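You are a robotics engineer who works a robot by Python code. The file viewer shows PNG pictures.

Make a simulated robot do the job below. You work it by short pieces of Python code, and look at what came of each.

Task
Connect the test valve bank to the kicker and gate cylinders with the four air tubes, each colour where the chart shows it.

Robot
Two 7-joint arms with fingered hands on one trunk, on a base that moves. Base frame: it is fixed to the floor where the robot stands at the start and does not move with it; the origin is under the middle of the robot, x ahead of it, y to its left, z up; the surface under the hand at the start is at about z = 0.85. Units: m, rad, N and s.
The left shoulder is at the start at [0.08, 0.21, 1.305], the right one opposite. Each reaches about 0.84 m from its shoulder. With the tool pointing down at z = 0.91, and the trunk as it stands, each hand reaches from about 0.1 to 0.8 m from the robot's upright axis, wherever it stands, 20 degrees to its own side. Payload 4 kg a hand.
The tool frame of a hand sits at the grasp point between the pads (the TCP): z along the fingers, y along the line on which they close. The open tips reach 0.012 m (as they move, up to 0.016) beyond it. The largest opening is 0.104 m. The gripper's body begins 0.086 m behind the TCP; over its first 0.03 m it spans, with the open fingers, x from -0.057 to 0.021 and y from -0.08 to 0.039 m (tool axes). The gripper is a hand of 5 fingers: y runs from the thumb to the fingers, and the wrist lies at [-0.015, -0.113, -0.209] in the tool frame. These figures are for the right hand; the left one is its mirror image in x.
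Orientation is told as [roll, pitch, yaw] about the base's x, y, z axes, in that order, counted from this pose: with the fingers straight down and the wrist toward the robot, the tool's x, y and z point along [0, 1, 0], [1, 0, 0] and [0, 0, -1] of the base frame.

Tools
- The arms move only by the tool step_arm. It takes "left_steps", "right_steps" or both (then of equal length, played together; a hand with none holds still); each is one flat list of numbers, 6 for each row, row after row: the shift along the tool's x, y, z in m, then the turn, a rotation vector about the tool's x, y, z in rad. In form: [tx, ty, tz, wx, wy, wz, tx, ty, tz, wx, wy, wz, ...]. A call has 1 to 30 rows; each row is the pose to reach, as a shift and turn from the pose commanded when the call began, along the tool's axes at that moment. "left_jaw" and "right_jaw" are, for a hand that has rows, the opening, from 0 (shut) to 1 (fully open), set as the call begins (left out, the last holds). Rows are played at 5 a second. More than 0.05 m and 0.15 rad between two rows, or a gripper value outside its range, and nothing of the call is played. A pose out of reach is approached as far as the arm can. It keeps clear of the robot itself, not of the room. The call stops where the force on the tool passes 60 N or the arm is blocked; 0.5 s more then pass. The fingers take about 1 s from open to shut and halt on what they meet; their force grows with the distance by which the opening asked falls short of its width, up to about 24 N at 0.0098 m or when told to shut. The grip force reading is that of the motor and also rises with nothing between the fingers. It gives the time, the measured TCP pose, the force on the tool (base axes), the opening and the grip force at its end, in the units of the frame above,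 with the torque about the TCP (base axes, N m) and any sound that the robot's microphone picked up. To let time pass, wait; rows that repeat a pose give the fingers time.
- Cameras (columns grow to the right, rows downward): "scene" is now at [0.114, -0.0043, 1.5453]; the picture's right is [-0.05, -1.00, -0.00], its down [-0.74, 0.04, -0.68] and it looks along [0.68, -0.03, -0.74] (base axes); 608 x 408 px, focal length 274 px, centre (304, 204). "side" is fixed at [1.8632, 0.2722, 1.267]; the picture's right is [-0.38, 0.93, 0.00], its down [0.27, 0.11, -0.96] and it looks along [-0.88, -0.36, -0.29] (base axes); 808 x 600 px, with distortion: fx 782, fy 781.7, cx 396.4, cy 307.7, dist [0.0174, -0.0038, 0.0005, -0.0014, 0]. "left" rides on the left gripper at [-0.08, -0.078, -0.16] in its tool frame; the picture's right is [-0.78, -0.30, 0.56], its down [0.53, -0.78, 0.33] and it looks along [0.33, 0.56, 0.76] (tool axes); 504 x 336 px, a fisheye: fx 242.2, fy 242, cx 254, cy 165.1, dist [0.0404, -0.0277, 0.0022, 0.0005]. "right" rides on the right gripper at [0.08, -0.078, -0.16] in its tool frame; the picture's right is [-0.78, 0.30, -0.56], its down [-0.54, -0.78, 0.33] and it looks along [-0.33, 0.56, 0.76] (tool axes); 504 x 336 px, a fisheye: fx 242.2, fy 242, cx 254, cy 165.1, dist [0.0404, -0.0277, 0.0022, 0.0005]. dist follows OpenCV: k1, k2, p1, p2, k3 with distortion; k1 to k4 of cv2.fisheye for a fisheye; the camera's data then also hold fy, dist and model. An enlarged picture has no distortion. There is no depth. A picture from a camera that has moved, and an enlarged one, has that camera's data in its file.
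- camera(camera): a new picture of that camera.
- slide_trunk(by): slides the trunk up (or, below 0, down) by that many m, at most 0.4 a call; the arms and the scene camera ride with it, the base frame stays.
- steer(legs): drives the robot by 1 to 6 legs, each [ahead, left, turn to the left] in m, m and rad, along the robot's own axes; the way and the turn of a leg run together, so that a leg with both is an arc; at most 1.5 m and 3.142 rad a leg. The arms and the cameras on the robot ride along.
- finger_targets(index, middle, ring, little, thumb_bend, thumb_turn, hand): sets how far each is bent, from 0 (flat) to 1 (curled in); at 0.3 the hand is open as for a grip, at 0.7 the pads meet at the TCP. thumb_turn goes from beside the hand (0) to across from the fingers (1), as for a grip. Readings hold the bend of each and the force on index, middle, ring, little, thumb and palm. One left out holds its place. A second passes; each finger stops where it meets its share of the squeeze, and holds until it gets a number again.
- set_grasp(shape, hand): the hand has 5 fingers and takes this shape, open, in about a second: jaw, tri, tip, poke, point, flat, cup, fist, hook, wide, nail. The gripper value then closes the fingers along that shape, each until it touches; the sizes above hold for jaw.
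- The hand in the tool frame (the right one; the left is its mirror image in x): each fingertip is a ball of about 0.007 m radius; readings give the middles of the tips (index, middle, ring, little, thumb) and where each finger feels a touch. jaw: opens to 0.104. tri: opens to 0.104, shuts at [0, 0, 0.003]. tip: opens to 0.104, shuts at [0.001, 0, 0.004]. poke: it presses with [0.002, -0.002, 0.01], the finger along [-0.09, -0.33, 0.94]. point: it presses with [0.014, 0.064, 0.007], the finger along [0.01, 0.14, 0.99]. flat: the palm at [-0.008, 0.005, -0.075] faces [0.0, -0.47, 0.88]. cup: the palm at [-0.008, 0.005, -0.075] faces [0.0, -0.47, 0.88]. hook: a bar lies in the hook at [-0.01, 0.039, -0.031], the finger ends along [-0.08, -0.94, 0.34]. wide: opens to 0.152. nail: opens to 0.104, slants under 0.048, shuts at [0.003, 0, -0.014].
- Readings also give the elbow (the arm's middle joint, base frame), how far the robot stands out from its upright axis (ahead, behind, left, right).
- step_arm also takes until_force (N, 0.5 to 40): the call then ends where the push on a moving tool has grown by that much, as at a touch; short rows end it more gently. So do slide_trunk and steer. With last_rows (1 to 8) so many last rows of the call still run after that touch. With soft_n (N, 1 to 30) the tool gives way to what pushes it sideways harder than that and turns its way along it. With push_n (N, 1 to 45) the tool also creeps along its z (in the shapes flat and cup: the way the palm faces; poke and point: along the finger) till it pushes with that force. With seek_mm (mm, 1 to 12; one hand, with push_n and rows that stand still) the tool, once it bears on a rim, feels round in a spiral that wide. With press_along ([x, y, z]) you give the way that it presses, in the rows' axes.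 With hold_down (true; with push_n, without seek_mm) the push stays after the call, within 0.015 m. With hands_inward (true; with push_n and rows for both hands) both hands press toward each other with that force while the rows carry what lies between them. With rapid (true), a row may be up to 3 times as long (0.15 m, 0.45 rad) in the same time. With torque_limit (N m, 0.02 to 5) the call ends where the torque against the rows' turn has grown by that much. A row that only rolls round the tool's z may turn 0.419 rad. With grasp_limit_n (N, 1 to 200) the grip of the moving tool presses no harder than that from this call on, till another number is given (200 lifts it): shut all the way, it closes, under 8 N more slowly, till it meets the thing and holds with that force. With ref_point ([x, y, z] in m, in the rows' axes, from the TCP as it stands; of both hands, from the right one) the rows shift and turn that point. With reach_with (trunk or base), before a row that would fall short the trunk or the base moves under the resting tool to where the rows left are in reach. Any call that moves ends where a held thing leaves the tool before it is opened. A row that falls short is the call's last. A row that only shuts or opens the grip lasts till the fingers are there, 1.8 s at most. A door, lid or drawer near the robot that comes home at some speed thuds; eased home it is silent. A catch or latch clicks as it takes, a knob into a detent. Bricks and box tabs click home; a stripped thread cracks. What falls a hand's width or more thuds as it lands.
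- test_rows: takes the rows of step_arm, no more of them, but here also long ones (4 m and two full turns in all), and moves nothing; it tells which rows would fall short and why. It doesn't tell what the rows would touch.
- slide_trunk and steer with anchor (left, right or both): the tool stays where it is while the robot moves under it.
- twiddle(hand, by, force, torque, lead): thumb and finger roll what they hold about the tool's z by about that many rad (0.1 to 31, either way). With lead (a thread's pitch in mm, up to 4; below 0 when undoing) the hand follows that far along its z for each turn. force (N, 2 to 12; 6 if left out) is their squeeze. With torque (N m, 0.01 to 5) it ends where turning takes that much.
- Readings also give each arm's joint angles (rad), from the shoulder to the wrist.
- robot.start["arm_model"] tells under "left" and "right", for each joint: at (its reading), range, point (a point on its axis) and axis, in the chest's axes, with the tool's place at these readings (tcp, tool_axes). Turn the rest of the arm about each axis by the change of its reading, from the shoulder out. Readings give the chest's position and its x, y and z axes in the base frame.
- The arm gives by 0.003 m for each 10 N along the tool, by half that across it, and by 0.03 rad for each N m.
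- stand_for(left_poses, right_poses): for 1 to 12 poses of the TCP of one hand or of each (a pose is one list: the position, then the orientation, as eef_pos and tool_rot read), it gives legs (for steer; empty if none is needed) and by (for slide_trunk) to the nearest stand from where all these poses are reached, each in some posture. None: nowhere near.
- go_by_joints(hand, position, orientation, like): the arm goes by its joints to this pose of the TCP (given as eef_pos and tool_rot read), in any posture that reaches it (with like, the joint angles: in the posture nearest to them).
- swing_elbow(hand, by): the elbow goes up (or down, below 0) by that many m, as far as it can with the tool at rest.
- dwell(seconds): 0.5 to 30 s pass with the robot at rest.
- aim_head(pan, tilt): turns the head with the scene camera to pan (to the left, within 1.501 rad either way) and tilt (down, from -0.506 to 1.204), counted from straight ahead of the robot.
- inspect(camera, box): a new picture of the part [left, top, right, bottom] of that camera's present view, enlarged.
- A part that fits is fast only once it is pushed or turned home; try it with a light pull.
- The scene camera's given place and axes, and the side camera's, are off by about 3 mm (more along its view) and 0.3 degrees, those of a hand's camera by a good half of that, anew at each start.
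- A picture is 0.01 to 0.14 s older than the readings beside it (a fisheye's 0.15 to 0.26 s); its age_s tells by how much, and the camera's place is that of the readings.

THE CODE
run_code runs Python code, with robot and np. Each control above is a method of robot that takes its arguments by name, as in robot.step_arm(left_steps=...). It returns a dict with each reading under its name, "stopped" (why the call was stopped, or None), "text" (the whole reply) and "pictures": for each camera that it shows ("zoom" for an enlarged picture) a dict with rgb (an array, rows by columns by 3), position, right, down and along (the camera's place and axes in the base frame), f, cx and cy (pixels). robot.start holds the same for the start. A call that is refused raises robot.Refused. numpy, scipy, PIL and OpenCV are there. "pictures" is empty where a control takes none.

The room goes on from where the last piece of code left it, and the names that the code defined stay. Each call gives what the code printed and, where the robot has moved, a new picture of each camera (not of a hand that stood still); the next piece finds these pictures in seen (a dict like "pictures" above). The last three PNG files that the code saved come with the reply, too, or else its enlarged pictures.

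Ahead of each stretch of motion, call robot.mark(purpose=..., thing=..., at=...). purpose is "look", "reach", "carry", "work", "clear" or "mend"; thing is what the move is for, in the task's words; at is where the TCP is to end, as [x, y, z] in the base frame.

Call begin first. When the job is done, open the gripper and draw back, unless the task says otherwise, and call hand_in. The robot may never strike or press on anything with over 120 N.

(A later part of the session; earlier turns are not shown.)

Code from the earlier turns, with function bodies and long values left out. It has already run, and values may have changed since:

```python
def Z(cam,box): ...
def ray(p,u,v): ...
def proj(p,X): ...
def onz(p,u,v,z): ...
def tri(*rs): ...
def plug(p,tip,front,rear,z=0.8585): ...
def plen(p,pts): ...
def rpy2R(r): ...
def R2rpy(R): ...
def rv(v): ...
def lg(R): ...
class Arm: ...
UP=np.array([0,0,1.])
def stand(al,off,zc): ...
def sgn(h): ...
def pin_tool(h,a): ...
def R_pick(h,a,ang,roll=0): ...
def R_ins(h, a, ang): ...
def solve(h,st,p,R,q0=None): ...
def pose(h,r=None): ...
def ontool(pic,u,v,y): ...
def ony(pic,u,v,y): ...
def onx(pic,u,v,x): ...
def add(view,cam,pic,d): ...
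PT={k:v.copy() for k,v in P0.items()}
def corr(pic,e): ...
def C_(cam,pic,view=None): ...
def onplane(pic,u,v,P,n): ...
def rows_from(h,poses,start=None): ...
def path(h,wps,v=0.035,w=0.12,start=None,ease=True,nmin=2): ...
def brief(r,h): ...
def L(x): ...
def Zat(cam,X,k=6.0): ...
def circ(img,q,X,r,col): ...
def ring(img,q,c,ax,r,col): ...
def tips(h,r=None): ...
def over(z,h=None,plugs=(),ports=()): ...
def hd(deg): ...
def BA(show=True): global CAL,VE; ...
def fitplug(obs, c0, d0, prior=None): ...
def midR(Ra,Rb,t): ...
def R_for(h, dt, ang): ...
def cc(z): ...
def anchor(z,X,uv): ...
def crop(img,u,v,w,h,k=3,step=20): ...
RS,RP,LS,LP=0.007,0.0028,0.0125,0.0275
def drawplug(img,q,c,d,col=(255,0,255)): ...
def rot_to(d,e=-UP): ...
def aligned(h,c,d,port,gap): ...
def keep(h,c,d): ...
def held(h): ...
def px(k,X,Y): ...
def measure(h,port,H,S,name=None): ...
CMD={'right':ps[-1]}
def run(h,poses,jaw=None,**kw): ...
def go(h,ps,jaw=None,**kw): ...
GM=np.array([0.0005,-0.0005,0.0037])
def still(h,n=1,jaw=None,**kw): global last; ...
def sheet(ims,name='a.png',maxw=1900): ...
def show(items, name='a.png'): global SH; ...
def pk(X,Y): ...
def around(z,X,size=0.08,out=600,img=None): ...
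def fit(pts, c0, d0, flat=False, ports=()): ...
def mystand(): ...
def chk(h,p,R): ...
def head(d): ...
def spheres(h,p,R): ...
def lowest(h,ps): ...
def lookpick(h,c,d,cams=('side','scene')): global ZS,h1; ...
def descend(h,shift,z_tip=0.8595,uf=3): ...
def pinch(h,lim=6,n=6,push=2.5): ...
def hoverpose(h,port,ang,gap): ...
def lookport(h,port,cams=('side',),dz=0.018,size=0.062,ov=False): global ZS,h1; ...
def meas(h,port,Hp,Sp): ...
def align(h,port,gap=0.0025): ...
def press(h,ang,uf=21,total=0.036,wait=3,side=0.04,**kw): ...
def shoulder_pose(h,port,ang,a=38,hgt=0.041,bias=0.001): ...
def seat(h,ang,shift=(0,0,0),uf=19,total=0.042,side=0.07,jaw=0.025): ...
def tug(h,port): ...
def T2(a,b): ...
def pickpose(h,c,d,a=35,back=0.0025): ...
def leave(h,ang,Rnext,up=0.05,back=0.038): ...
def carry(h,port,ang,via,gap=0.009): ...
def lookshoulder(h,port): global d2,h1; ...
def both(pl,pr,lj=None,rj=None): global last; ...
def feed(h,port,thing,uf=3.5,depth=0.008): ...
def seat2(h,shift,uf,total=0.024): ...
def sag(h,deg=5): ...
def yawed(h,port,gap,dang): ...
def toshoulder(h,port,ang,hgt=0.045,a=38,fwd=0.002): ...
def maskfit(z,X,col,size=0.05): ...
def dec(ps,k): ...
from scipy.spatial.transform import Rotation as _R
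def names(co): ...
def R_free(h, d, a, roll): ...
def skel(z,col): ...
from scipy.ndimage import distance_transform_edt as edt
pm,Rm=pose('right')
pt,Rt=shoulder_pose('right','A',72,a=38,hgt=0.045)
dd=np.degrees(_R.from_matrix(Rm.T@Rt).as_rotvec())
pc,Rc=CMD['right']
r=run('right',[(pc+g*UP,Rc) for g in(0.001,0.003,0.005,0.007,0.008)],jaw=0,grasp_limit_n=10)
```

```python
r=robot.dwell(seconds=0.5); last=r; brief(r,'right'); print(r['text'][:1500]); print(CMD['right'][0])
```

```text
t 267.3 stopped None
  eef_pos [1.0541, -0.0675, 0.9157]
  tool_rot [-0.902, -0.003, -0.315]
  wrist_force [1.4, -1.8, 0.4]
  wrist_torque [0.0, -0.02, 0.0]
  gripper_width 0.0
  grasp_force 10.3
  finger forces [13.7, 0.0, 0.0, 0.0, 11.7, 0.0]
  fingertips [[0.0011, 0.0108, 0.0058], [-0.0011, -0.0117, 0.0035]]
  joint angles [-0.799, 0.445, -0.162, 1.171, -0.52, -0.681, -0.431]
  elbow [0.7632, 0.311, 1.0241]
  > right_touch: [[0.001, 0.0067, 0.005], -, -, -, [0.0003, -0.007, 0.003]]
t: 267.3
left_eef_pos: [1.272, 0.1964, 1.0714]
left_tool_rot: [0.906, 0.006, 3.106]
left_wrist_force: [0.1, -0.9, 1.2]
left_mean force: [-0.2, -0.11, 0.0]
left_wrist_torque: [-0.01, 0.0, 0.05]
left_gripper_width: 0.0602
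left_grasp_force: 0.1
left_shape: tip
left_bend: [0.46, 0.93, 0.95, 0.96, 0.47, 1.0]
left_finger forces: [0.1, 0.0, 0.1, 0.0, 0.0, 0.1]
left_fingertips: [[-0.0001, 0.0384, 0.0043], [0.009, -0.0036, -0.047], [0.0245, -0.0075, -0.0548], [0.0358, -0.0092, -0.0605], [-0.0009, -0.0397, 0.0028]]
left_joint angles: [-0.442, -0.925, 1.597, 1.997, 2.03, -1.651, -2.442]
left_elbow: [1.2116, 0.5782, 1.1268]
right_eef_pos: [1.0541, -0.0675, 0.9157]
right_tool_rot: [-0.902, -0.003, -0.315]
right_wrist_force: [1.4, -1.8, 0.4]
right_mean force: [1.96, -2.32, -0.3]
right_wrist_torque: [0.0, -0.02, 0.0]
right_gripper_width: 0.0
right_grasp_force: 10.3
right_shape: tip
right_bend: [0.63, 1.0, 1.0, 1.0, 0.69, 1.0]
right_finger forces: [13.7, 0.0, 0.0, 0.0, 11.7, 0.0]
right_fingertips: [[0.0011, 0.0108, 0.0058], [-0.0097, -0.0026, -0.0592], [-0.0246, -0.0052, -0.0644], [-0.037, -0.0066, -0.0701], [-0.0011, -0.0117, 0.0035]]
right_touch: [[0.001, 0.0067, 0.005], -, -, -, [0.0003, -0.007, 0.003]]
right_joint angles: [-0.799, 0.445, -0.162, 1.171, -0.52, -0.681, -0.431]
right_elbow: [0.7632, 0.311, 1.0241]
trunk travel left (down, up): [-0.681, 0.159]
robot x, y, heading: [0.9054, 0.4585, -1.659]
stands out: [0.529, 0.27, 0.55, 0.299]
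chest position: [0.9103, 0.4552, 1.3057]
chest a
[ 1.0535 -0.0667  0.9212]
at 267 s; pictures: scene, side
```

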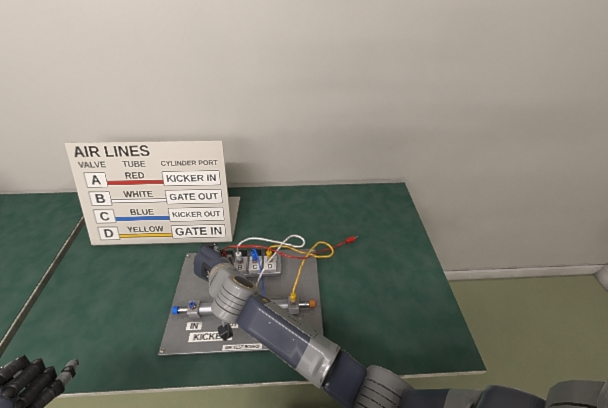

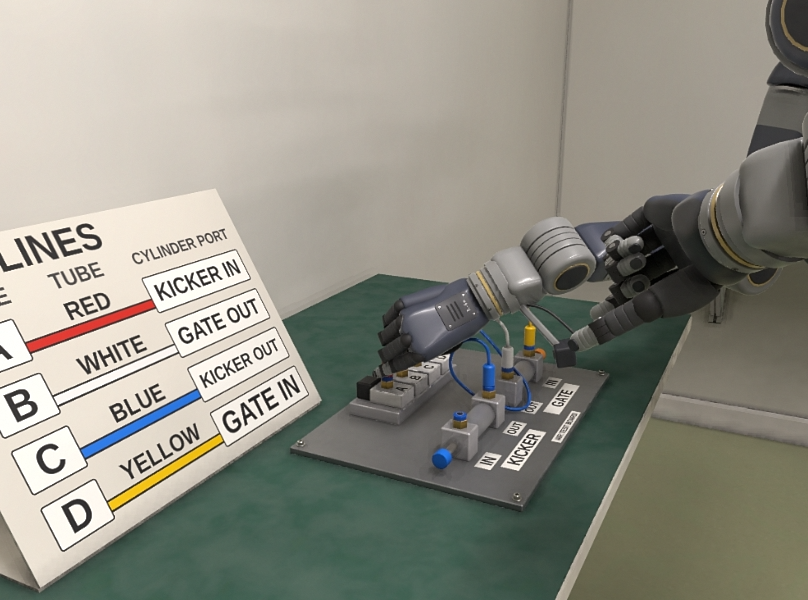

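```python
pc,Rc=CMD['right']
robot.mark(purpose="work",thing="red tube",at=L(pc+0.005*UP))
r=run('right',[(pc+g*UP,Rc) for g in(0.0015,0.003,0.0045,0.0055)])
lookport('right','A',cams=('side','left'),dz=0.015,size=0.062)
```

```text
t 268.3 stopped None
  eef_pos [1.0527, -0.0668, 0.9172]
  tool_rot [-0.898, 0.003, -0.316]
  wrist_force [3.3, -2.3, -3.6]
  wrist_torque [-0.02, 0.0, 0.04]
  gripper_width 0.0
  grasp_force 10.0
  finger forces [13.8, 0.0, 0.1, 0.0, 11.1, 0.0]
  fingertips [[0.0011, 0.0108, 0.0058], [0.0017, -0.0113, 0.0037]]
  joint angles [-0.798, 0.443, -0.164, 1.183, -0.51, -0.695, -0.443]
  elbow [0.763, 0.3098, 1.0269]
  > right_touch: [[0.0023, 0.0061, 0.0054], -, -, -, [0.0009, -0.006, 0.0031]]
at 268 s; pictures: scene, side, a.png
```

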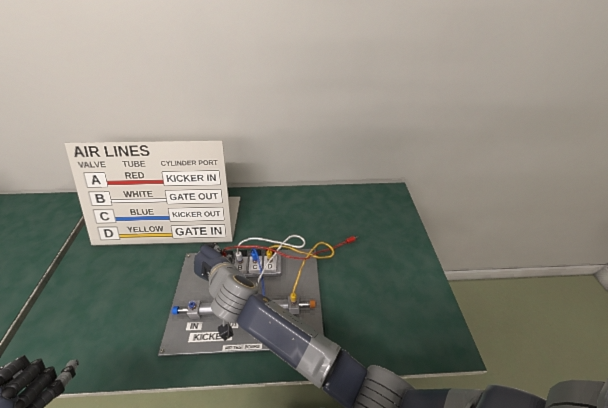

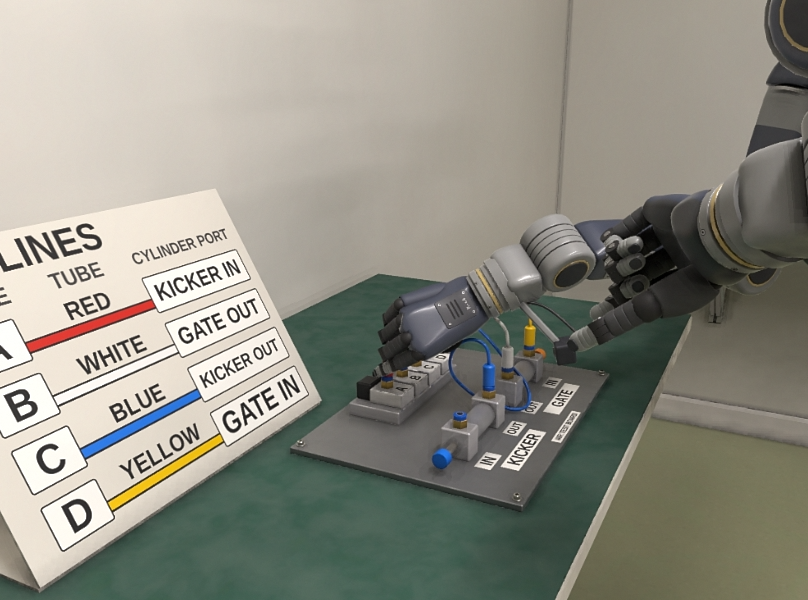

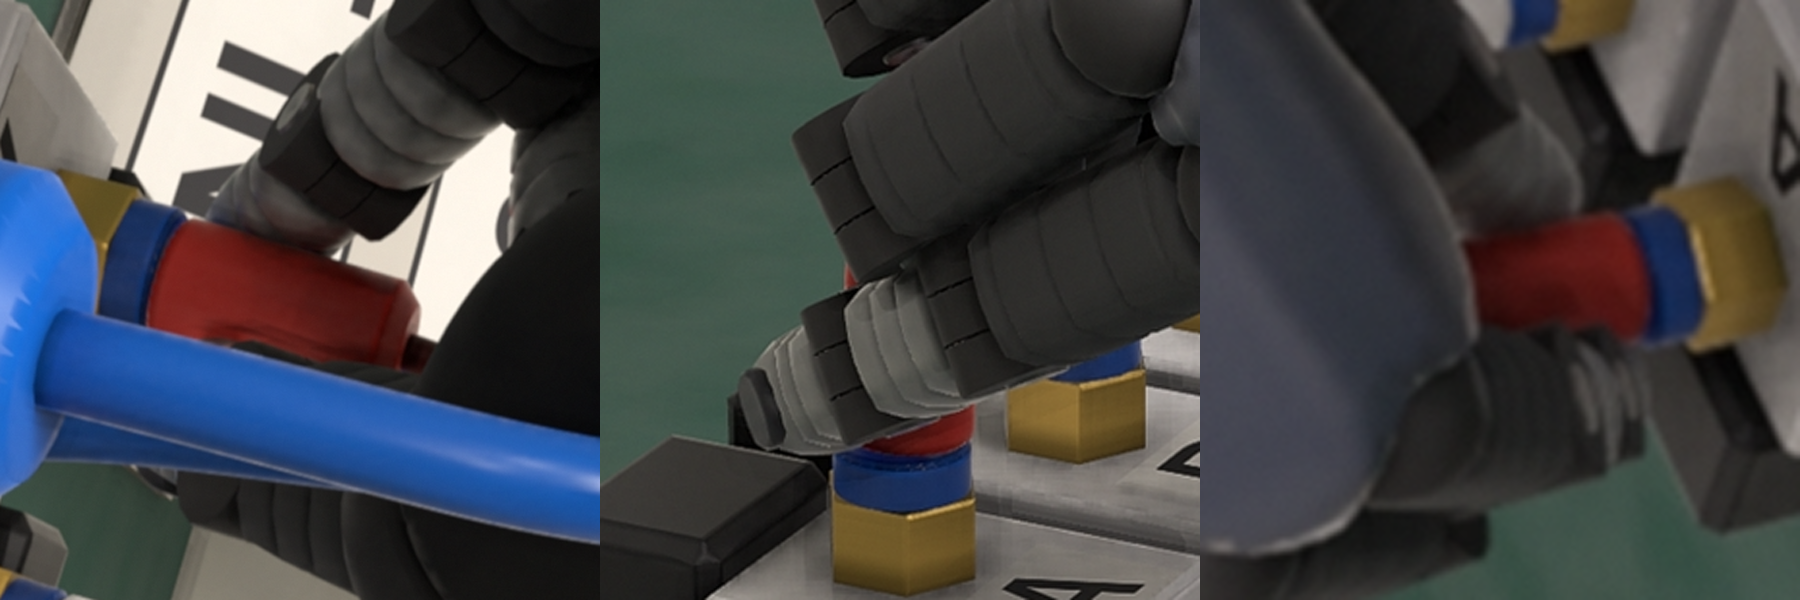

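```python
X=np.array([0.72,-0.11,0.88])
zc=Zat('scene',np.array([0.68,-0.135,0.857]),k=6); zc2=Zat('scene',np.array([0.8,-0.07,0.92]),k=3.5); zl=Zat('left',X,k=4)
show([around(zc,np.array([0.68,-0.135,0.857]),0.1),around(zc2,np.array([0.79,-0.07,0.92]),0.28),around(zl,X,0.3)])
```

```text
at 268 s; pictures: a.png
```

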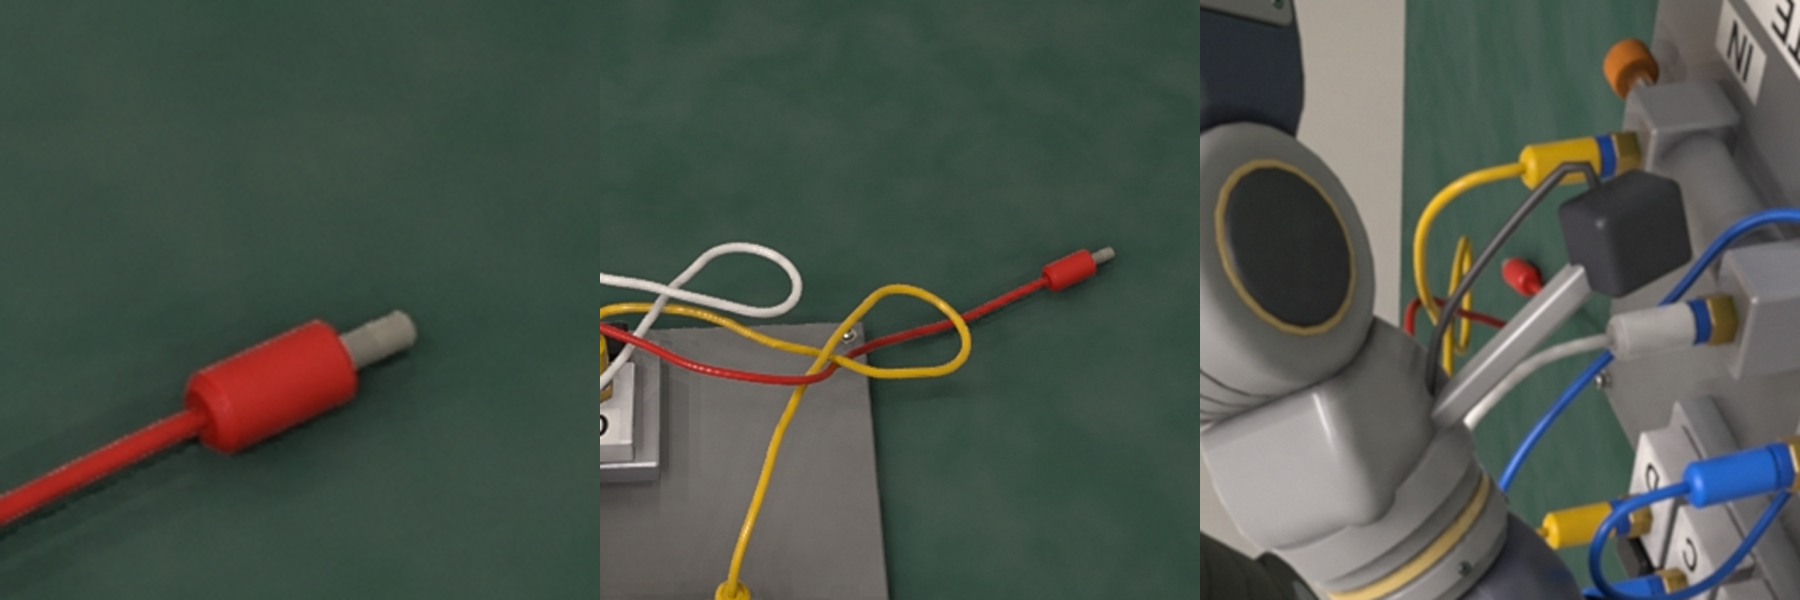

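```python
pc,Rc=CMD['right']
Rpark=R_pick('right',np.radians(35),np.radians(-60))
p1=leave('right',72,Rpark,up=0.06,back=0.05)
p2=path('right',[(np.array([1.03,0.04,1.06]),midR(Rc,Rpark,0.25)),(np.array([0.80,0.07,1.08]),midR(Rc,Rpark,0.6)),(np.array([0.47,0.05,1.06]),Rpark)],start=p1[-1],v=0.044,w=0.135)
print(len(p1),len(p2)); lowest('right',p2); chk('right',*p2[-1])
t=robot.test_rows(right_steps=rows_from('right',p1+p2,CMD['right']))['text']; print(t)
assert t.startswith('every row') and len(p1+p2)<=30
robot.mark(purpose="clear",thing="red tube",at=L(p2[-1][0]))
r=run('right',p1+p2,jaw=0.24)
X2=np.array([0.69,-0.13,0.86])
zc=Zat('scene',X2,k=6); zs=Zat('side',X2,k=6); zl=Zat('left',X2,k=6)
show([around(z,X2,0.1) for z in(zc,zs,zl)])
```

```text
7 19
lowest {'cam': [1.078, 0.198, 1.016], 'litpip': [0.418, 0.096, 1.06], 'ringpip': [1.08, -0.015, 1.047], 'side': [1.068, 0.033, 1.073], 'thumb': [1.05, 0.061, 1.016], 'wr': [1.042, 0.111, 1.056], 'wrist': [1.015, 0.185, 1.085]}
 q [-0.02  0.33  0.88  2.06  0.2  -1.55  0.31] err 0.0 margin 0.46 elbow [0.7  0.31 1.02] wrist [0.5  0.22 1.22]
every row is in reach
right fingertips at the last pose, as now bent (base frame): [[0.462, 0.041, 1.056], [0.451, 0.087, 1.103], [0.445, 0.103, 1.099], [0.44, 0.114, 1.096], [0.481, 0.053, 1.057]]
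t 274.3 stopped None
  eef_pos [0.4687, 0.0515, 1.0606]
  tool_rot [0.611, -0.001, -2.616]
  wrist_force [0.2, 0.3, 0.0]
  wrist_torque [-0.01, 0.0, 0.04]
  gripper_width 0.0238
  grasp_force 0.0
  finger forces [0.1, 0.1, 0.0, 0.0, 0.0, 0.1]
  fingertips [[0.0, 0.0202, 0.0046], [0.0007, -0.0214, 0.0028]]
  joint angles [-0.077, 0.358, 0.953, 2.073, 0.183, -1.566, 0.283]
  elbow [0.7077, 0.3037, 1.0198]
at 274 s; pictures: scene, right, side, a.png
```

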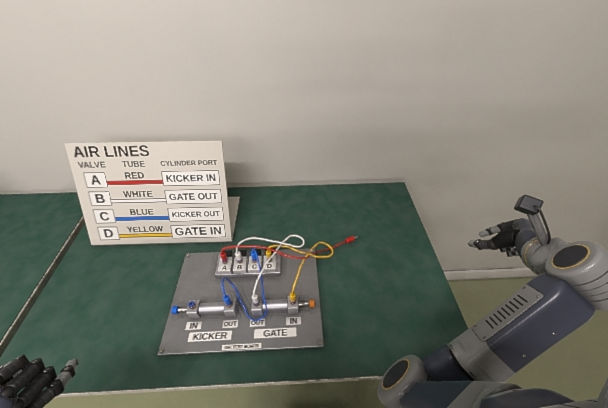

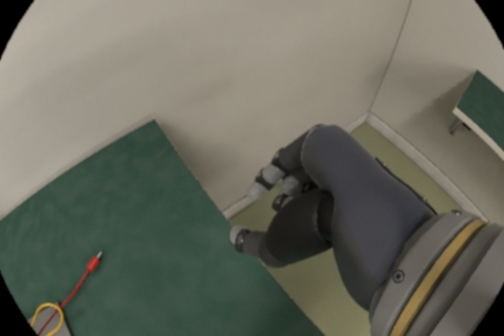

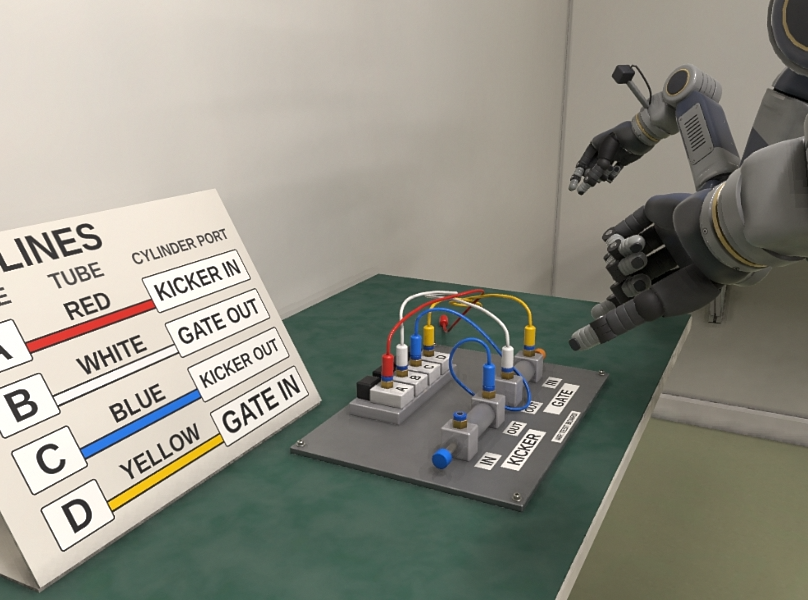

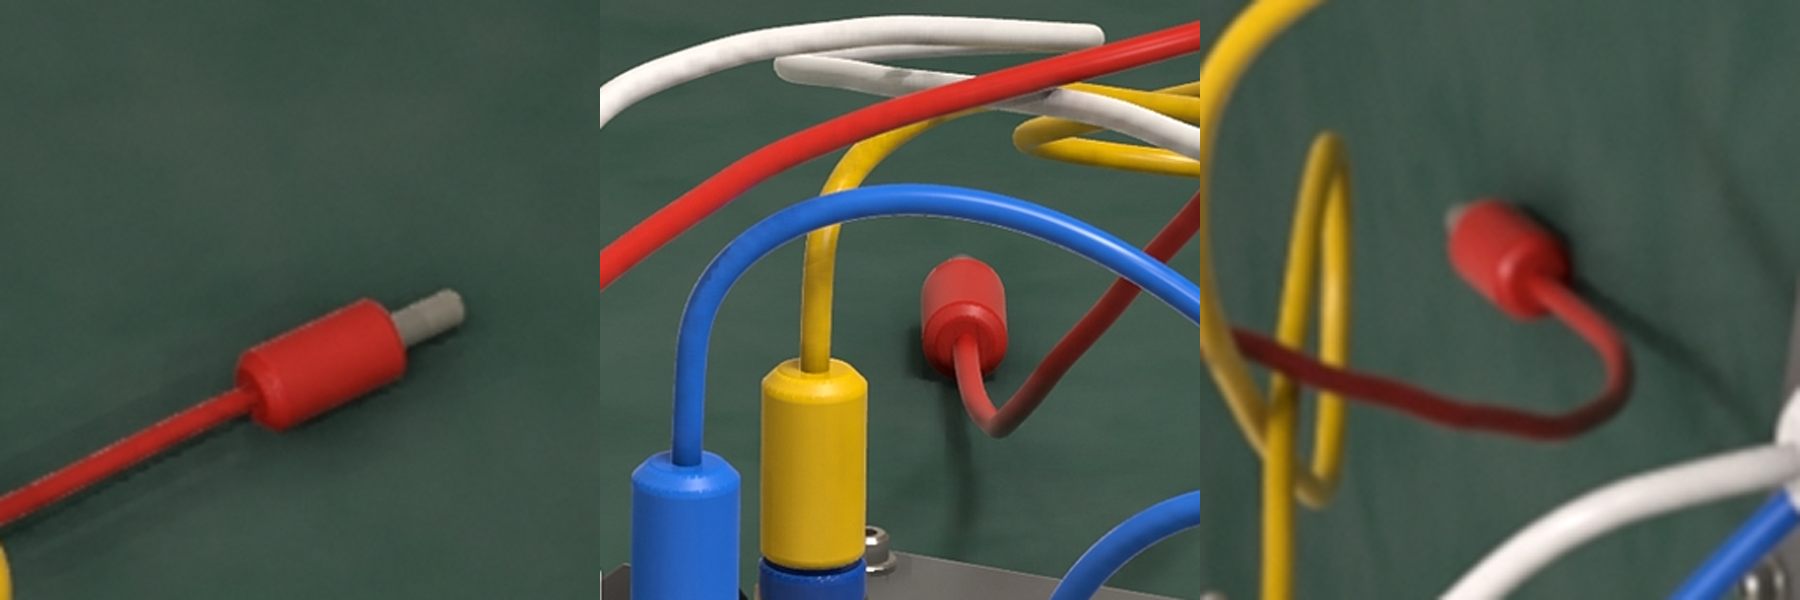

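```python
c2,d2_=fit([(LP,459,306),(LS,388,330),(-LS,255,394),(-LS,964,338),(-LS,1540,283)],np.array([0.685,-0.135,0.857]),hd(203),flat=True)
X=np.array([0.80,-0.04,0.94])
zc=Zat('scene',X,k=4); zs=Zat('side',X,k=4); zr=Zat('right',X,k=2.5); zl=Zat('left',X,k=4)
def cmask(z,col):
    im=z['rgb'].astype(int); R_,G_,B_=im[...,0],im[...,1],im[...,2]
    return {'red':(R_>G_+35)&(R_>B_+35)&(G_<B_+25),'yellow':(R_>B_+70)&(G_>B_+50)}[col]
gx,gy,gz=np.meshgrid(np.arange(0.68,0.92,0.002),np.arange(-0.16,0.08,0.002),np.arange(0.85,1.0,0.002),indexing='ij')
Pv=np.c_[gx.ravel(),gy.ravel(),gz.ravel()]
VOX={}
for col in('yellow','red'):
    ok=np.ones(len(Pv),bool)
    for z in(zc,zs,zl):
        q=cc(z); D=edt(~cmask(z,col)); W=Pv-q['position']; dep=W@q['along']
        u=q['cx']+q['f']*(W@q['right'])/dep; v=q['cy']+q['f']*(W@q['down'])/dep
        ins=(u>=0)&(u<D.shape[1]-1)&(v>=0)&(v<D.shape[0]-1)
        dd=np.zeros(len(Pv)); dd[ins]=D[v[ins].astype(int),u[ins].astype(int)]*dep[ins]/q['f']
        ok&=ins&(dd<0.002)
    VOX[col]=Pv[ok]; print(col,ok.sum())
    for x in np.arange(0.68,0.92,0.02):
        s=VOX[col][abs(VOX[col][:,0]-x)<0.002]
        if len(s): print('  x',round(x,2),'y',s[:,1].min().round(3),s[:,1].max().round(3),'z',s[:,2].min().round(3),s[:,2].max().round(3))
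for a_,roll in((35,0),(30,0),(30,-10),(30,10)):
    Rq=R_free('left',d2_,a_,roll); pq=c2-0.001*d2_+0.003*UP-Rq@(GM*[-1,1,1])
    print(a_,roll,{k:(v[0].round(3).tolist(),round(float(np.linalg.norm(VOX['yellow']-v[0],axis=1).min()-v[1]),3)) for k,v in spheres('left',pq,Rq).items()}); chk('left',pq,Rq)
```

```text
c [ 0.6896 -0.1198  0.8578] d [-0.9547 -0.2973 -0.0119] heading -162.7 pitch -0.7 res mm [ 0.2 -0.3 -0.7  0.7 -0.1 -1.5 -1.   0.8  0.7 -2.1]
yellow 4581
  x 0.76 y -0.064 -0.05 z 0.91 0.918
  x 0.78 y -0.08 -0.016 z 0.916 0.942
  x 0.8 y -0.074 -0.01 z 0.924 0.948
  x 0.82 y -0.056 -0.014 z 0.93 0.952
  x 0.84 y -0.04 0.068 z 0.882 0.956
  x 0.86 y -0.042 0.028 z 0.95 0.966
  x 0.88 y -0.044 0.072 z 0.902 0.966
  x 0.9 y -0.056 -0.056 z 0.958 0.958
red 3364
  x 0.68 y -0.13 -0.116 z 0.85 0.866
  x 0.7 y -0.124 -0.108 z 0.852 0.874
  x 0.72 y -0.112 -0.1 z 0.856 0.874
  x 0.74 y -0.102 -0.086 z 0.858 0.876
  x 0.76 y -0.092 -0.076 z 0.866 0.886
  x 0.78 y -0.082 -0.062 z 0.874 0.898
  x 0.8 y -0.068 -0.068 z 0.894 0.894
  x 0.82 y -0.056 -0.034 z 0.9 0.936
  x 0.84 y -0.036 -0.012 z 0.924 0.96
  x 0.86 y -0.012 -0.004 z 0.964 0.97
  x 0.88 y -0.016 -0.004 z 0.97 0.976
  x 0.9 y -0.028 -0.012 z 0.97 0.978
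35 0 {'cam': ([0.693, -0.03, 1.054], 0.108), 'litpip': ([0.763, -0.121, 0.873], 0.052), 'ringpip': ([0.747, -0.132, 0.873], 0.063), 'side': ([0.773, -0.094, 0.915], -0.005), 'thumb': ([0.712, -0.071, 0.92], 0.029), 'wr': ([0.762, -0.035, 0.971], -0.007), 'wrist': ([0.784, 0.027, 1.028], 0.039)}
 q [-0.49  0.7  -0.51  0.74 -0.33 -0.73  1.76] err 0.0 margin 0.7 elbow [1.02 0.21 1.06] wrist [0.78 0.03 1.03]
30 0 {'cam': ([0.677, -0.035, 1.055], 0.119), 'litpip': ([0.761, -0.121, 0.879], 0.049), 'ringpip': ([0.746, -0.132, 0.878], 0.062), 'side': ([0.768, -0.096, 0.923], -0.0), 'thumb': ([0.707, -0.073, 0.923], 0.035), 'wr': ([0.753, -0.038, 0.978], 0.003), 'wrist': ([0.769, 0.023, 1.039], 0.051)}
 q [-0.49  0.76 -0.59  0.69 -0.25 -0.82  1.74] err 0.0 margin 0.65 elbow [1.01 0.19 1.08] wrist [0.77 0.02 1.04]
30 -10 {'cam': ([0.688, -0.069, 1.067], 0.127), 'litpip': ([0.762, -0.124, 0.875], 0.053), 'ringpip': ([0.747, -0.134, 0.872], 0.066), 'side': ([0.771, -0.106, 0.922], 0.007), 'thumb': ([0.71, -0.084, 0.929], 0.037), 'wr': ([0.759, -0.058, 0.987], 0.014), 'wrist': ([0.779, -0.008, 1.055], 0.059)}
 q [-0.54  0.8  -0.31  0.63 -0.12 -0.83  1.49] err 0.0 margin 0.6 elbow [1.   0.2  1.08] wrist [ 0.78 -0.01  1.06]
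30 10 {'cam': ([0.668, -0.004, 1.038], 0.113), 'litpip': ([0.76, -0.118, 0.883], 0.044), 'ringpip': ([0.745, -0.129, 0.882], 0.057), 'side': ([0.765, -0.086, 0.922], -0.006), 'thumb': ([0.704, -0.063, 0.915], 0.036), 'wr': ([0.747, -0.019, 0.966], -0.005), 'wrist': ([0.761, 0.051, 1.016], 0.049)}
 q [ 1.87 -0.92 -1.71  0.71 -1.79 -0.34  1.54] err 0.0912 margin 0.0 elbow [0.88 0.33 1.12] wrist [0.73 0.09 1.02]
at 274 s; pictures: 710_zoom.png, 712_zoom.png, 714_zoom.png
```

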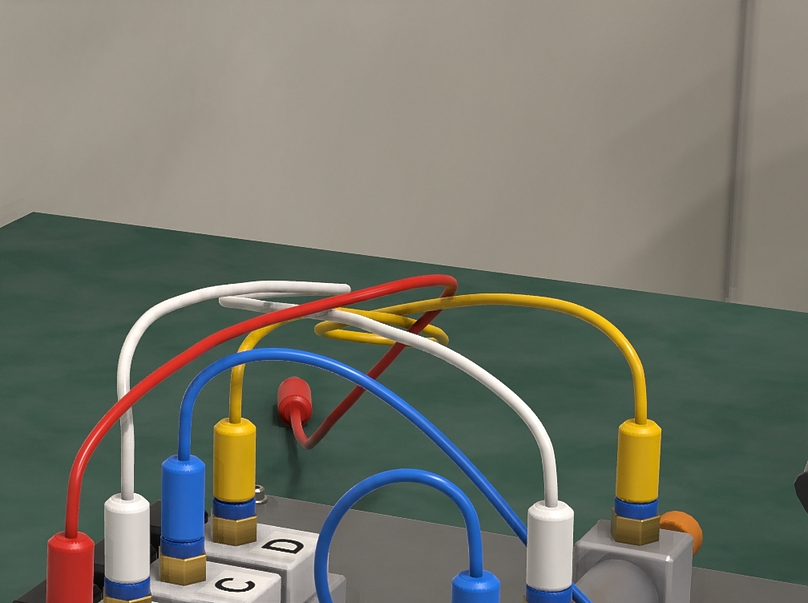

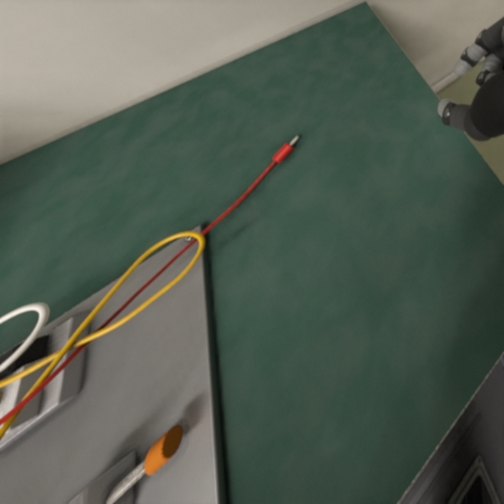

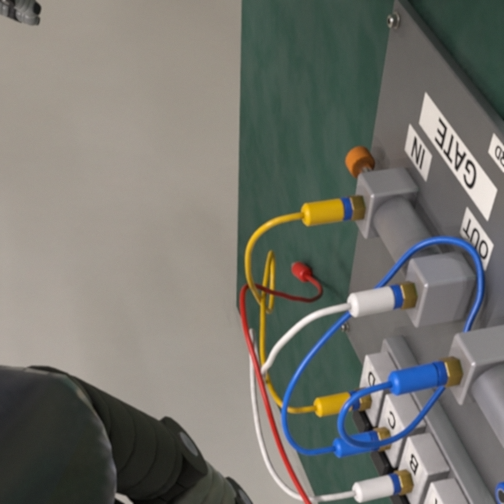

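```python
Rq=R_free('left',hd(198.5),33,-3); pq=c2-0.001*hd(198.5)+0.003*UP-Rq@(GM*[-1,1,1])
pc,Rc=CMD['left']
wps=[(np.array([1.08,0.10,1.08]),midR(Rc,Rq,0.3)),(np.array([0.85,-0.03,1.06]),midR(Rc,Rq,0.68)),(np.array([0.695,-0.115,0.98]),midR(Rc,Rq,0.95)),(pq+0.025*UP,Rq)]
ps=path('left',wps,start=(pc,Rc),v=0.044,w=0.135); print(len(ps))
for p_,R_ in ps[::3]: print(p_.round(3),{k:(v[0]-v[1]*UP).round(2).tolist() for k,v in spheres('left',p_,R_).items() if k in('cam','litpip','thumb','wr')})
print(robot.test_rows(left_steps=rows_from('left',ps+[(pq,Rq)],CMD['left']))['text'])
pt,Ri=shoulder_pose('left','KI',85,a=33,hgt=0.037)
for p_,t in[((0.68,-0.07,0.955),0.05),((0.70,0.05,0.99),0.15),((0.82,0.10,1.04),0.4),((1.0,0.09,1.05),0.72),((1.11,0.065,1.0),0.93),(pt,1)]:
    print(p_,end=''); chk('left',np.array(p_),midR(Rq,Ri,t))
```

```text
22
[1.253 0.191 1.072] {'cam': [1.34, 0.38, 1.08], 'litpip': [1.23, 0.2, 1.13], 'thumb': [1.29, 0.25, 1.09], 'wr': [1.32, 0.29, 1.13]}
[1.154 0.14  1.079] {'cam': [1.2, 0.34, 1.1], 'litpip': [1.15, 0.13, 1.14], 'thumb': [1.19, 0.2, 1.1], 'wr': [1.21, 0.24, 1.14]}
[1.056 0.087 1.08 ] {'cam': [1.07, 0.28, 1.13], 'litpip': [1.07, 0.07, 1.14], 'thumb': [1.09, 0.15, 1.1], 'wr': [1.11, 0.18, 1.14]}
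[0.961 0.033 1.074] {'cam': [0.95, 0.21, 1.16], 'litpip': [0.99, 0.01, 1.12], 'thumb': [0.98, 0.09, 1.1], 'wr': [1.02, 0.12, 1.14]}
[ 0.868 -0.02   1.063] {'cam': [0.85, 0.13, 1.18], 'litpip': [0.92, -0.04, 1.1], 'thumb': [0.89, 0.04, 1.09], 'wr': [0.93, 0.07, 1.13]}
[ 0.76  -0.078  1.035] {'cam': [0.74, 0.04, 1.18], 'litpip': [0.82, -0.09, 1.05], 'thumb': [0.78, -0.03, 1.07], 'wr': [0.82, 0.01, 1.1]}
[ 0.695 -0.116  0.974] {'cam': [0.69, -0.03, 1.13], 'litpip': [0.76, -0.12, 0.98], 'thumb': [0.71, -0.07, 1.01], 'wr': [0.76, -0.04, 1.04]}
[ 0.693 -0.119  0.889] {'cam': [0.69, -0.04, 1.05], 'litpip': [0.76, -0.12, 0.89], 'thumb': [0.71, -0.07, 0.93], 'wr': [0.76, -0.04, 0.96]}
every row is in reach
left fingertips at the last pose, as now bent (base frame): [[0.705, -0.154, 0.85], [0.725, -0.105, 0.891], [0.741, -0.097, 0.89], [0.753, -0.092, 0.89], [0.68, -0.081, 0.856]]
(0.68, -0.07, 0.955) q [-0.5   0.68 -0.52  1.12 -0.25 -1.12  1.57] err 0.0 margin 0.89 elbow [1.02 0.21 1.06] wrist [0.77 0.07 1.13]
(0.7, 0.05, 0.99) q [ 1.28 -0.8  -1.8   1.57 -0.99 -0.87  0.78] err 0.0 margin 0.35 elbow [0.92 0.46 1.09] wrist [0.78 0.2  1.16]
(0.82, 0.1, 1.04) q [ 0.76 -0.57 -1.47  2.14 -0.7  -0.96  0.07] err 0.0 margin 0.43 elbow [1.02 0.5  1.05] wrist [0.91 0.26 1.19]
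(1.0, 0.09, 1.05) q [-0.22 -0.52  0.19  2.46  0.61 -0.92 -1.17] err 0.0 margin 0.1 elbow [1.16 0.52 1.05] wrist [1.11 0.26 1.18]
(1.11, 0.065, 1.0) q [-0.45 -0.54  0.9   2.13  1.39 -1.13 -2.17] err 0.0 margin 0.44 elbow [1.18 0.51 1.05] wrist [1.23 0.22 1.13]
[1.1258 0.0492 0.9454] q [-0.54 -0.51  0.93  1.91  1.46 -1.12 -2.51] err 0.0 margin 0.49 elbow [1.19 0.5  1.05] wrist [1.25 0.21 1.07]
at 274 s; pictures: scene, side
```

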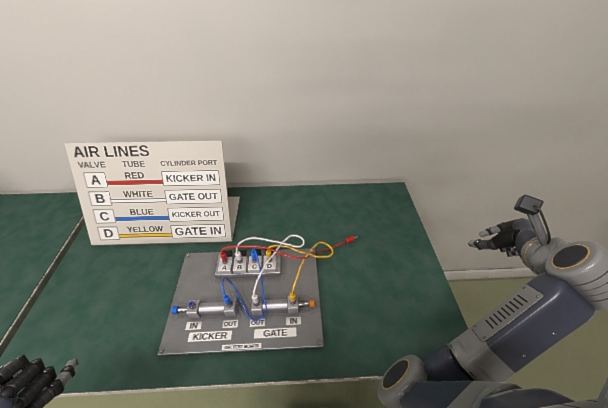

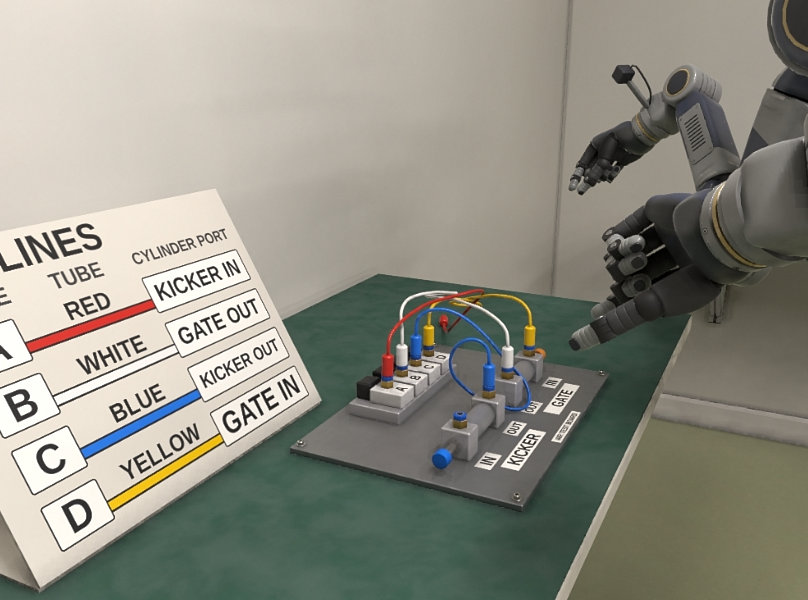

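```python
wps=[(np.array([1.08,0.10,1.08]),midR(Rc,Rq,0.3)),(np.array([0.85,-0.03,1.06]),midR(Rc,Rq,0.68)),(np.array([0.69,-0.12,0.975]),midR(Rc,Rq,0.96)),(pq+0.025*UP,Rq)]
ps=path('left',wps,start=(pc,Rc),v=0.044,w=0.135)
robot.mark(purpose="reach",thing="red tube",at=L(pq))
r=go('left',ps,jaw=0.25)
lookpick('left',c2,d2_,cams=('side','right'))
```

```text
t 279.6 stopped None
  eef_pos [0.6942, -0.1182, 0.8805]
  tool_rot [-0.557, 0.064, -1.248]
  wrist_force [0.4, -0.1, 0.4]
  wrist_torque [0.0, -0.02, -0.01]
  gripper_width 0.0276
  grasp_force 0.1
  finger forces [0.0, 0.1, 0.0, 0.0, 0.1, 0.0]
  fingertips [[0.0001, 0.0204, 0.004], [-0.0005, -0.0196, 0.0025]]
  joint angles [-0.986, 0.756, 0.721, 0.817, -0.735, -0.702, 1.229]
  elbow [0.9344, 0.2783, 1.0776]
[array([ 0.6987, -0.1379,  0.8758]), array([ 0.6863, -0.1001,  0.8799])]
at 280 s; pictures: scene, left, side, a.png
```

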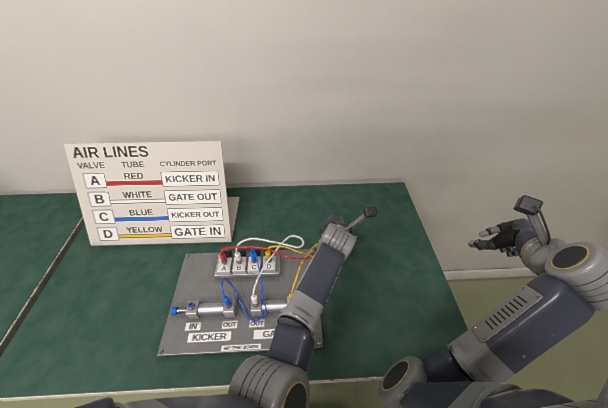

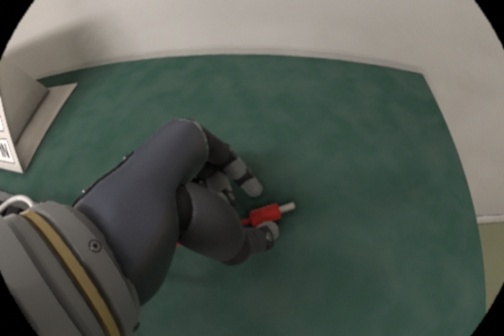

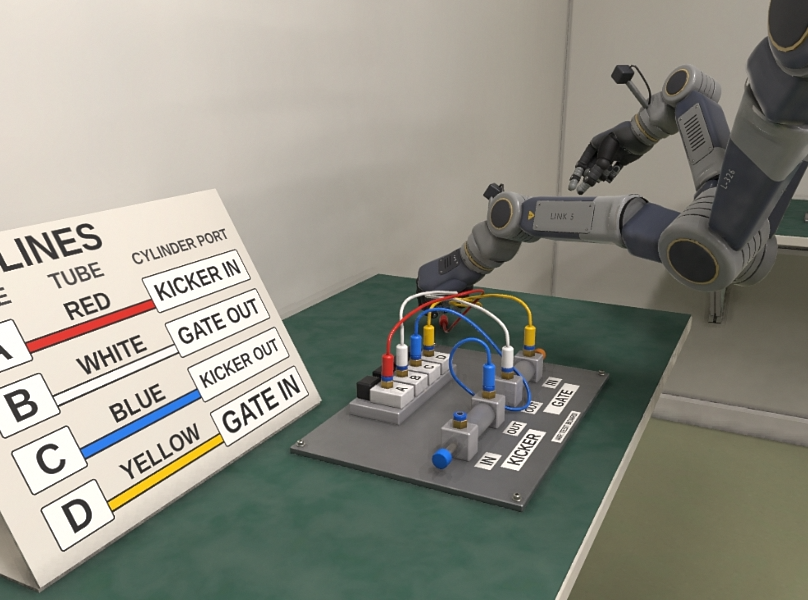

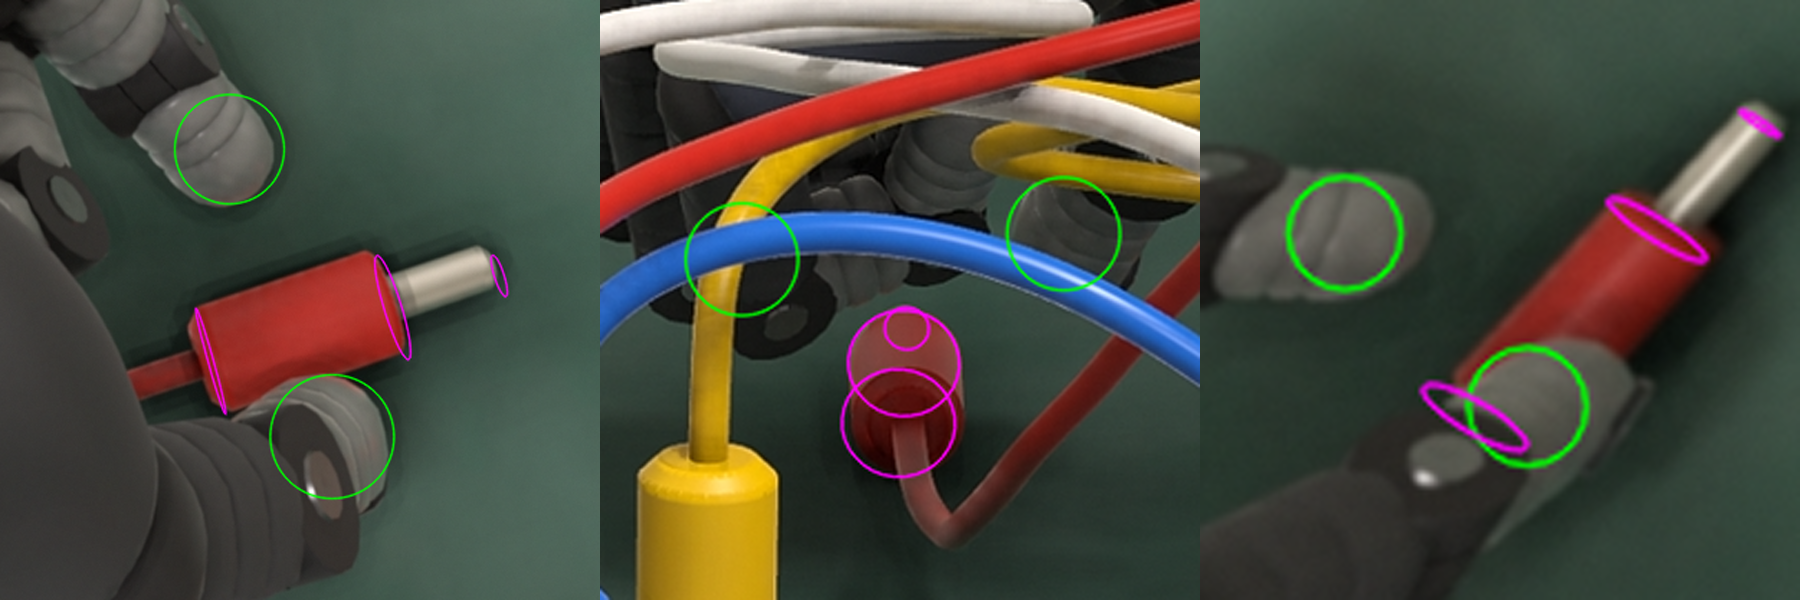

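```python
c2,d2_=fit([(LP,487,267),(LS,387,301),(-LS,198,362),(-LS,907,420),(LP,1763,112),(LS,1664,222)],c2,d2_,flat=True)
p0,Rn=pose('left'); CMD['left']=(p0,Rn)
Rq2=R_free('left',hd(head(d2_)),35,0)
print(np.degrees(_R.from_matrix(Rn.T@Rq2).as_rotvec()).round(1))
Tt=tips('left'); m_=(Tt[0]+Tt[1])/2; mt=Rn.T@(m_-p0)
tgt=c2-0.0015*d2_; tgt[2]=0.8595
pend=tgt-Rq2@(GM*[-1,1,1]); print(p0,pend)
dz=p0[2]-pend[2]
gs=list(np.arange(0.004,dz-0.004,0.004))+[dz-0.003,dz-0.0015,dz,dz+0.001,dz+0.002,dz+0.003,dz+0.004,dz+0.005]
ps=[]
for g in gs:
    t=min(1,g/0.009); q=p0*(1-t)+pend*t; q[2]=p0[2]-g; ps.append((q,midR(Rn,Rq2,t)))
robot.mark(purpose="reach",thing="red tube",at=L(pend))
r=run('left',ps,until_force=3)
print(tips('left'))
lookpick('left',c2,d2_,cams=('side','right'))
```

```text
c [ 0.6894 -0.1202  0.857 ] d [-0.9369 -0.348  -0.0336] heading -159.6 pitch -1.9 res mm [ 1.1 -0.1  0.6  0.1  2.1  0.1 -0.8  0.6 -0.7  0.7 -0.9  0.4]
[-4.1 -3.1  0.5]
[ 0.6942 -0.1182  0.8805] [ 0.6933 -0.1193  0.8622]
t 282.1 stopped stopped in row 10 (left hand): the force on the tool changed by as much as was asked; the commanded pose now lies on the row's line, as far along as the tool got
  eef_pos [0.6933, -0.1194, 0.8621]
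  tool_rot [-0.612, -0.001, -1.218]
  wrist_force [1.1, -0.6, 1.3]
  wrist_torque [0.04, -0.01, -0.01]
  gripper_width 0.0266
  grasp_force 0.1
  finger forces [0.0, 0.0, 0.1, 0.0, 0.7, 0.0]
  fingertips [[0.0001, 0.0204, 0.004], [-0.0002, -0.0205, 0.0027]]
  joint angles [-0.995, 0.71, 0.703, 0.766, -0.876, -0.572, 1.433]
  elbow [0.9436, 0.2847, 1.0678]
  > left_touch: [-, -, -, -, [0.005, -0.0229, 0.0115]]
[array([ 0.6983, -0.1393,  0.8588]), array([ 0.6846, -0.1008,  0.86  ])]
[array([ 0.6983, -0.1393,  0.8588]), array([ 0.6846, -0.1008,  0.86  ])]
at 282 s; pictures: scene, left, side, a.png
```

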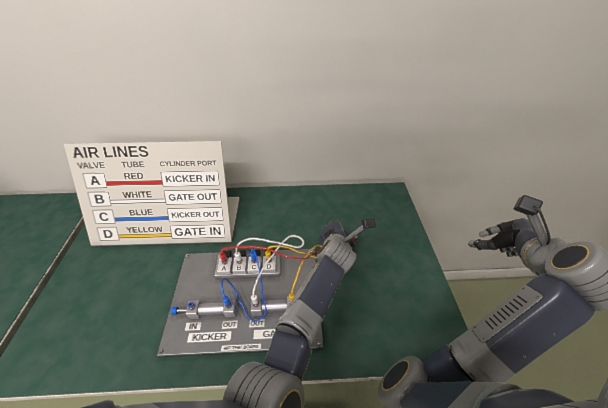

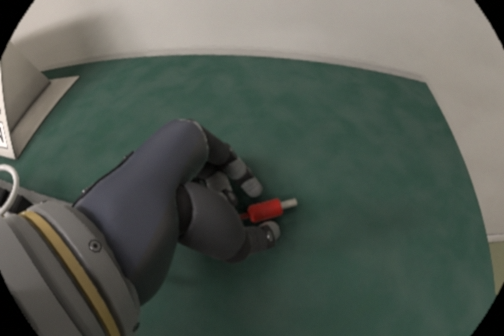

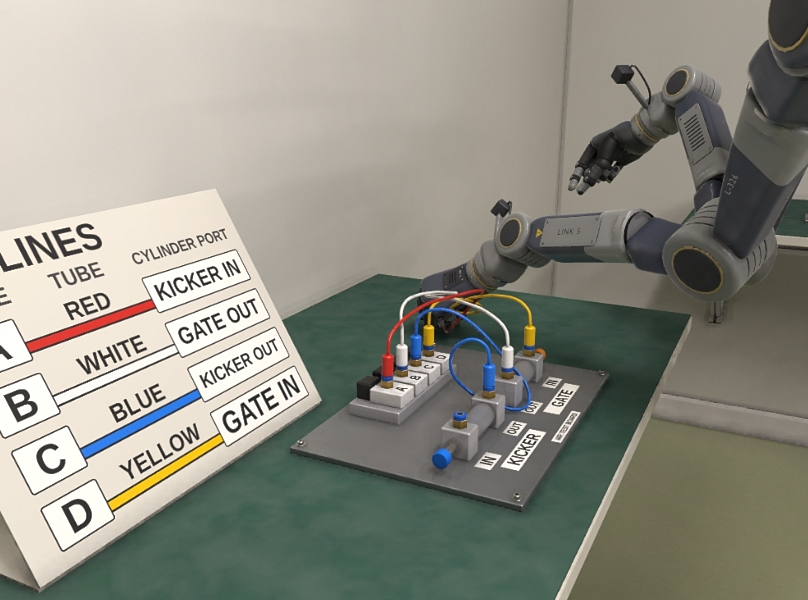

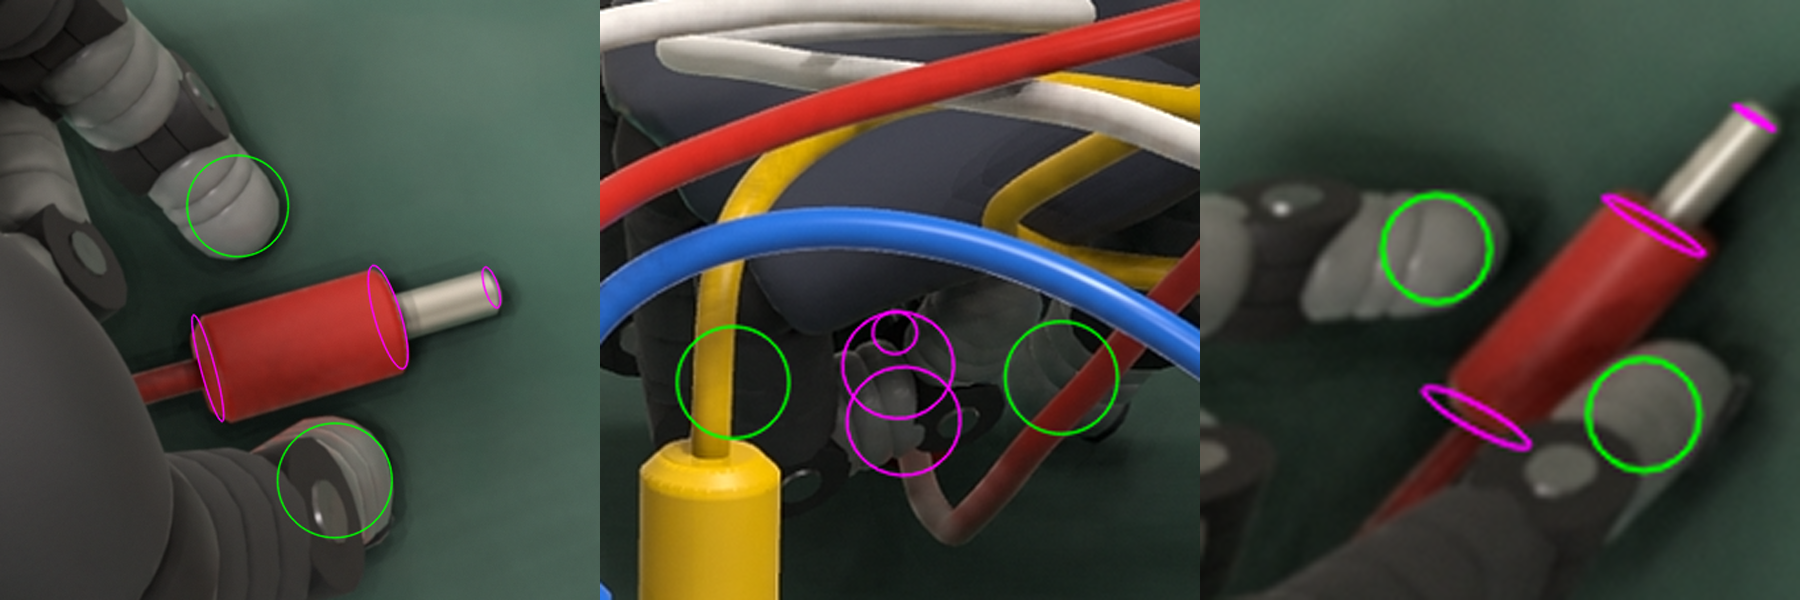

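```python
r=pinch('left',lim=5,n=4)
lookpick('left',c2,d2_,cams=('right',))
```

```text
t 284.5 stopped None
  eef_pos [0.6931, -0.1189, 0.8616]
  tool_rot [-0.614, 0.0, -1.22]
  wrist_force [-0.1, 0.3, 1.7]
  wrist_torque [0.03, -0.02, -0.01]
  gripper_width 0.0085
  grasp_force 5.2
  finger forces [4.4, 0.0, 0.0, 0.0, 7.0, 0.1]
  fingertips [[-0.001, 0.0105, 0.004], [-0.0012, -0.0123, 0.0027]]
  joint angles [-0.993, 0.71, 0.703, 0.764, -0.878, -0.571, 1.436]
  elbow [0.9436, 0.2847, 1.0678]
  > left_touch: [[-0.0017, 0.0057, 0.0047], -, -, -, [0.0017, -0.0101, 0.0069]]
[array([ 0.6938, -0.1298,  0.8589]), array([ 0.6865, -0.1082,  0.8601])]
[array([ 0.6938, -0.1298,  0.8589]), array([ 0.6865, -0.1082,  0.8601])]
at 285 s; pictures: scene, left, side, a.png
```

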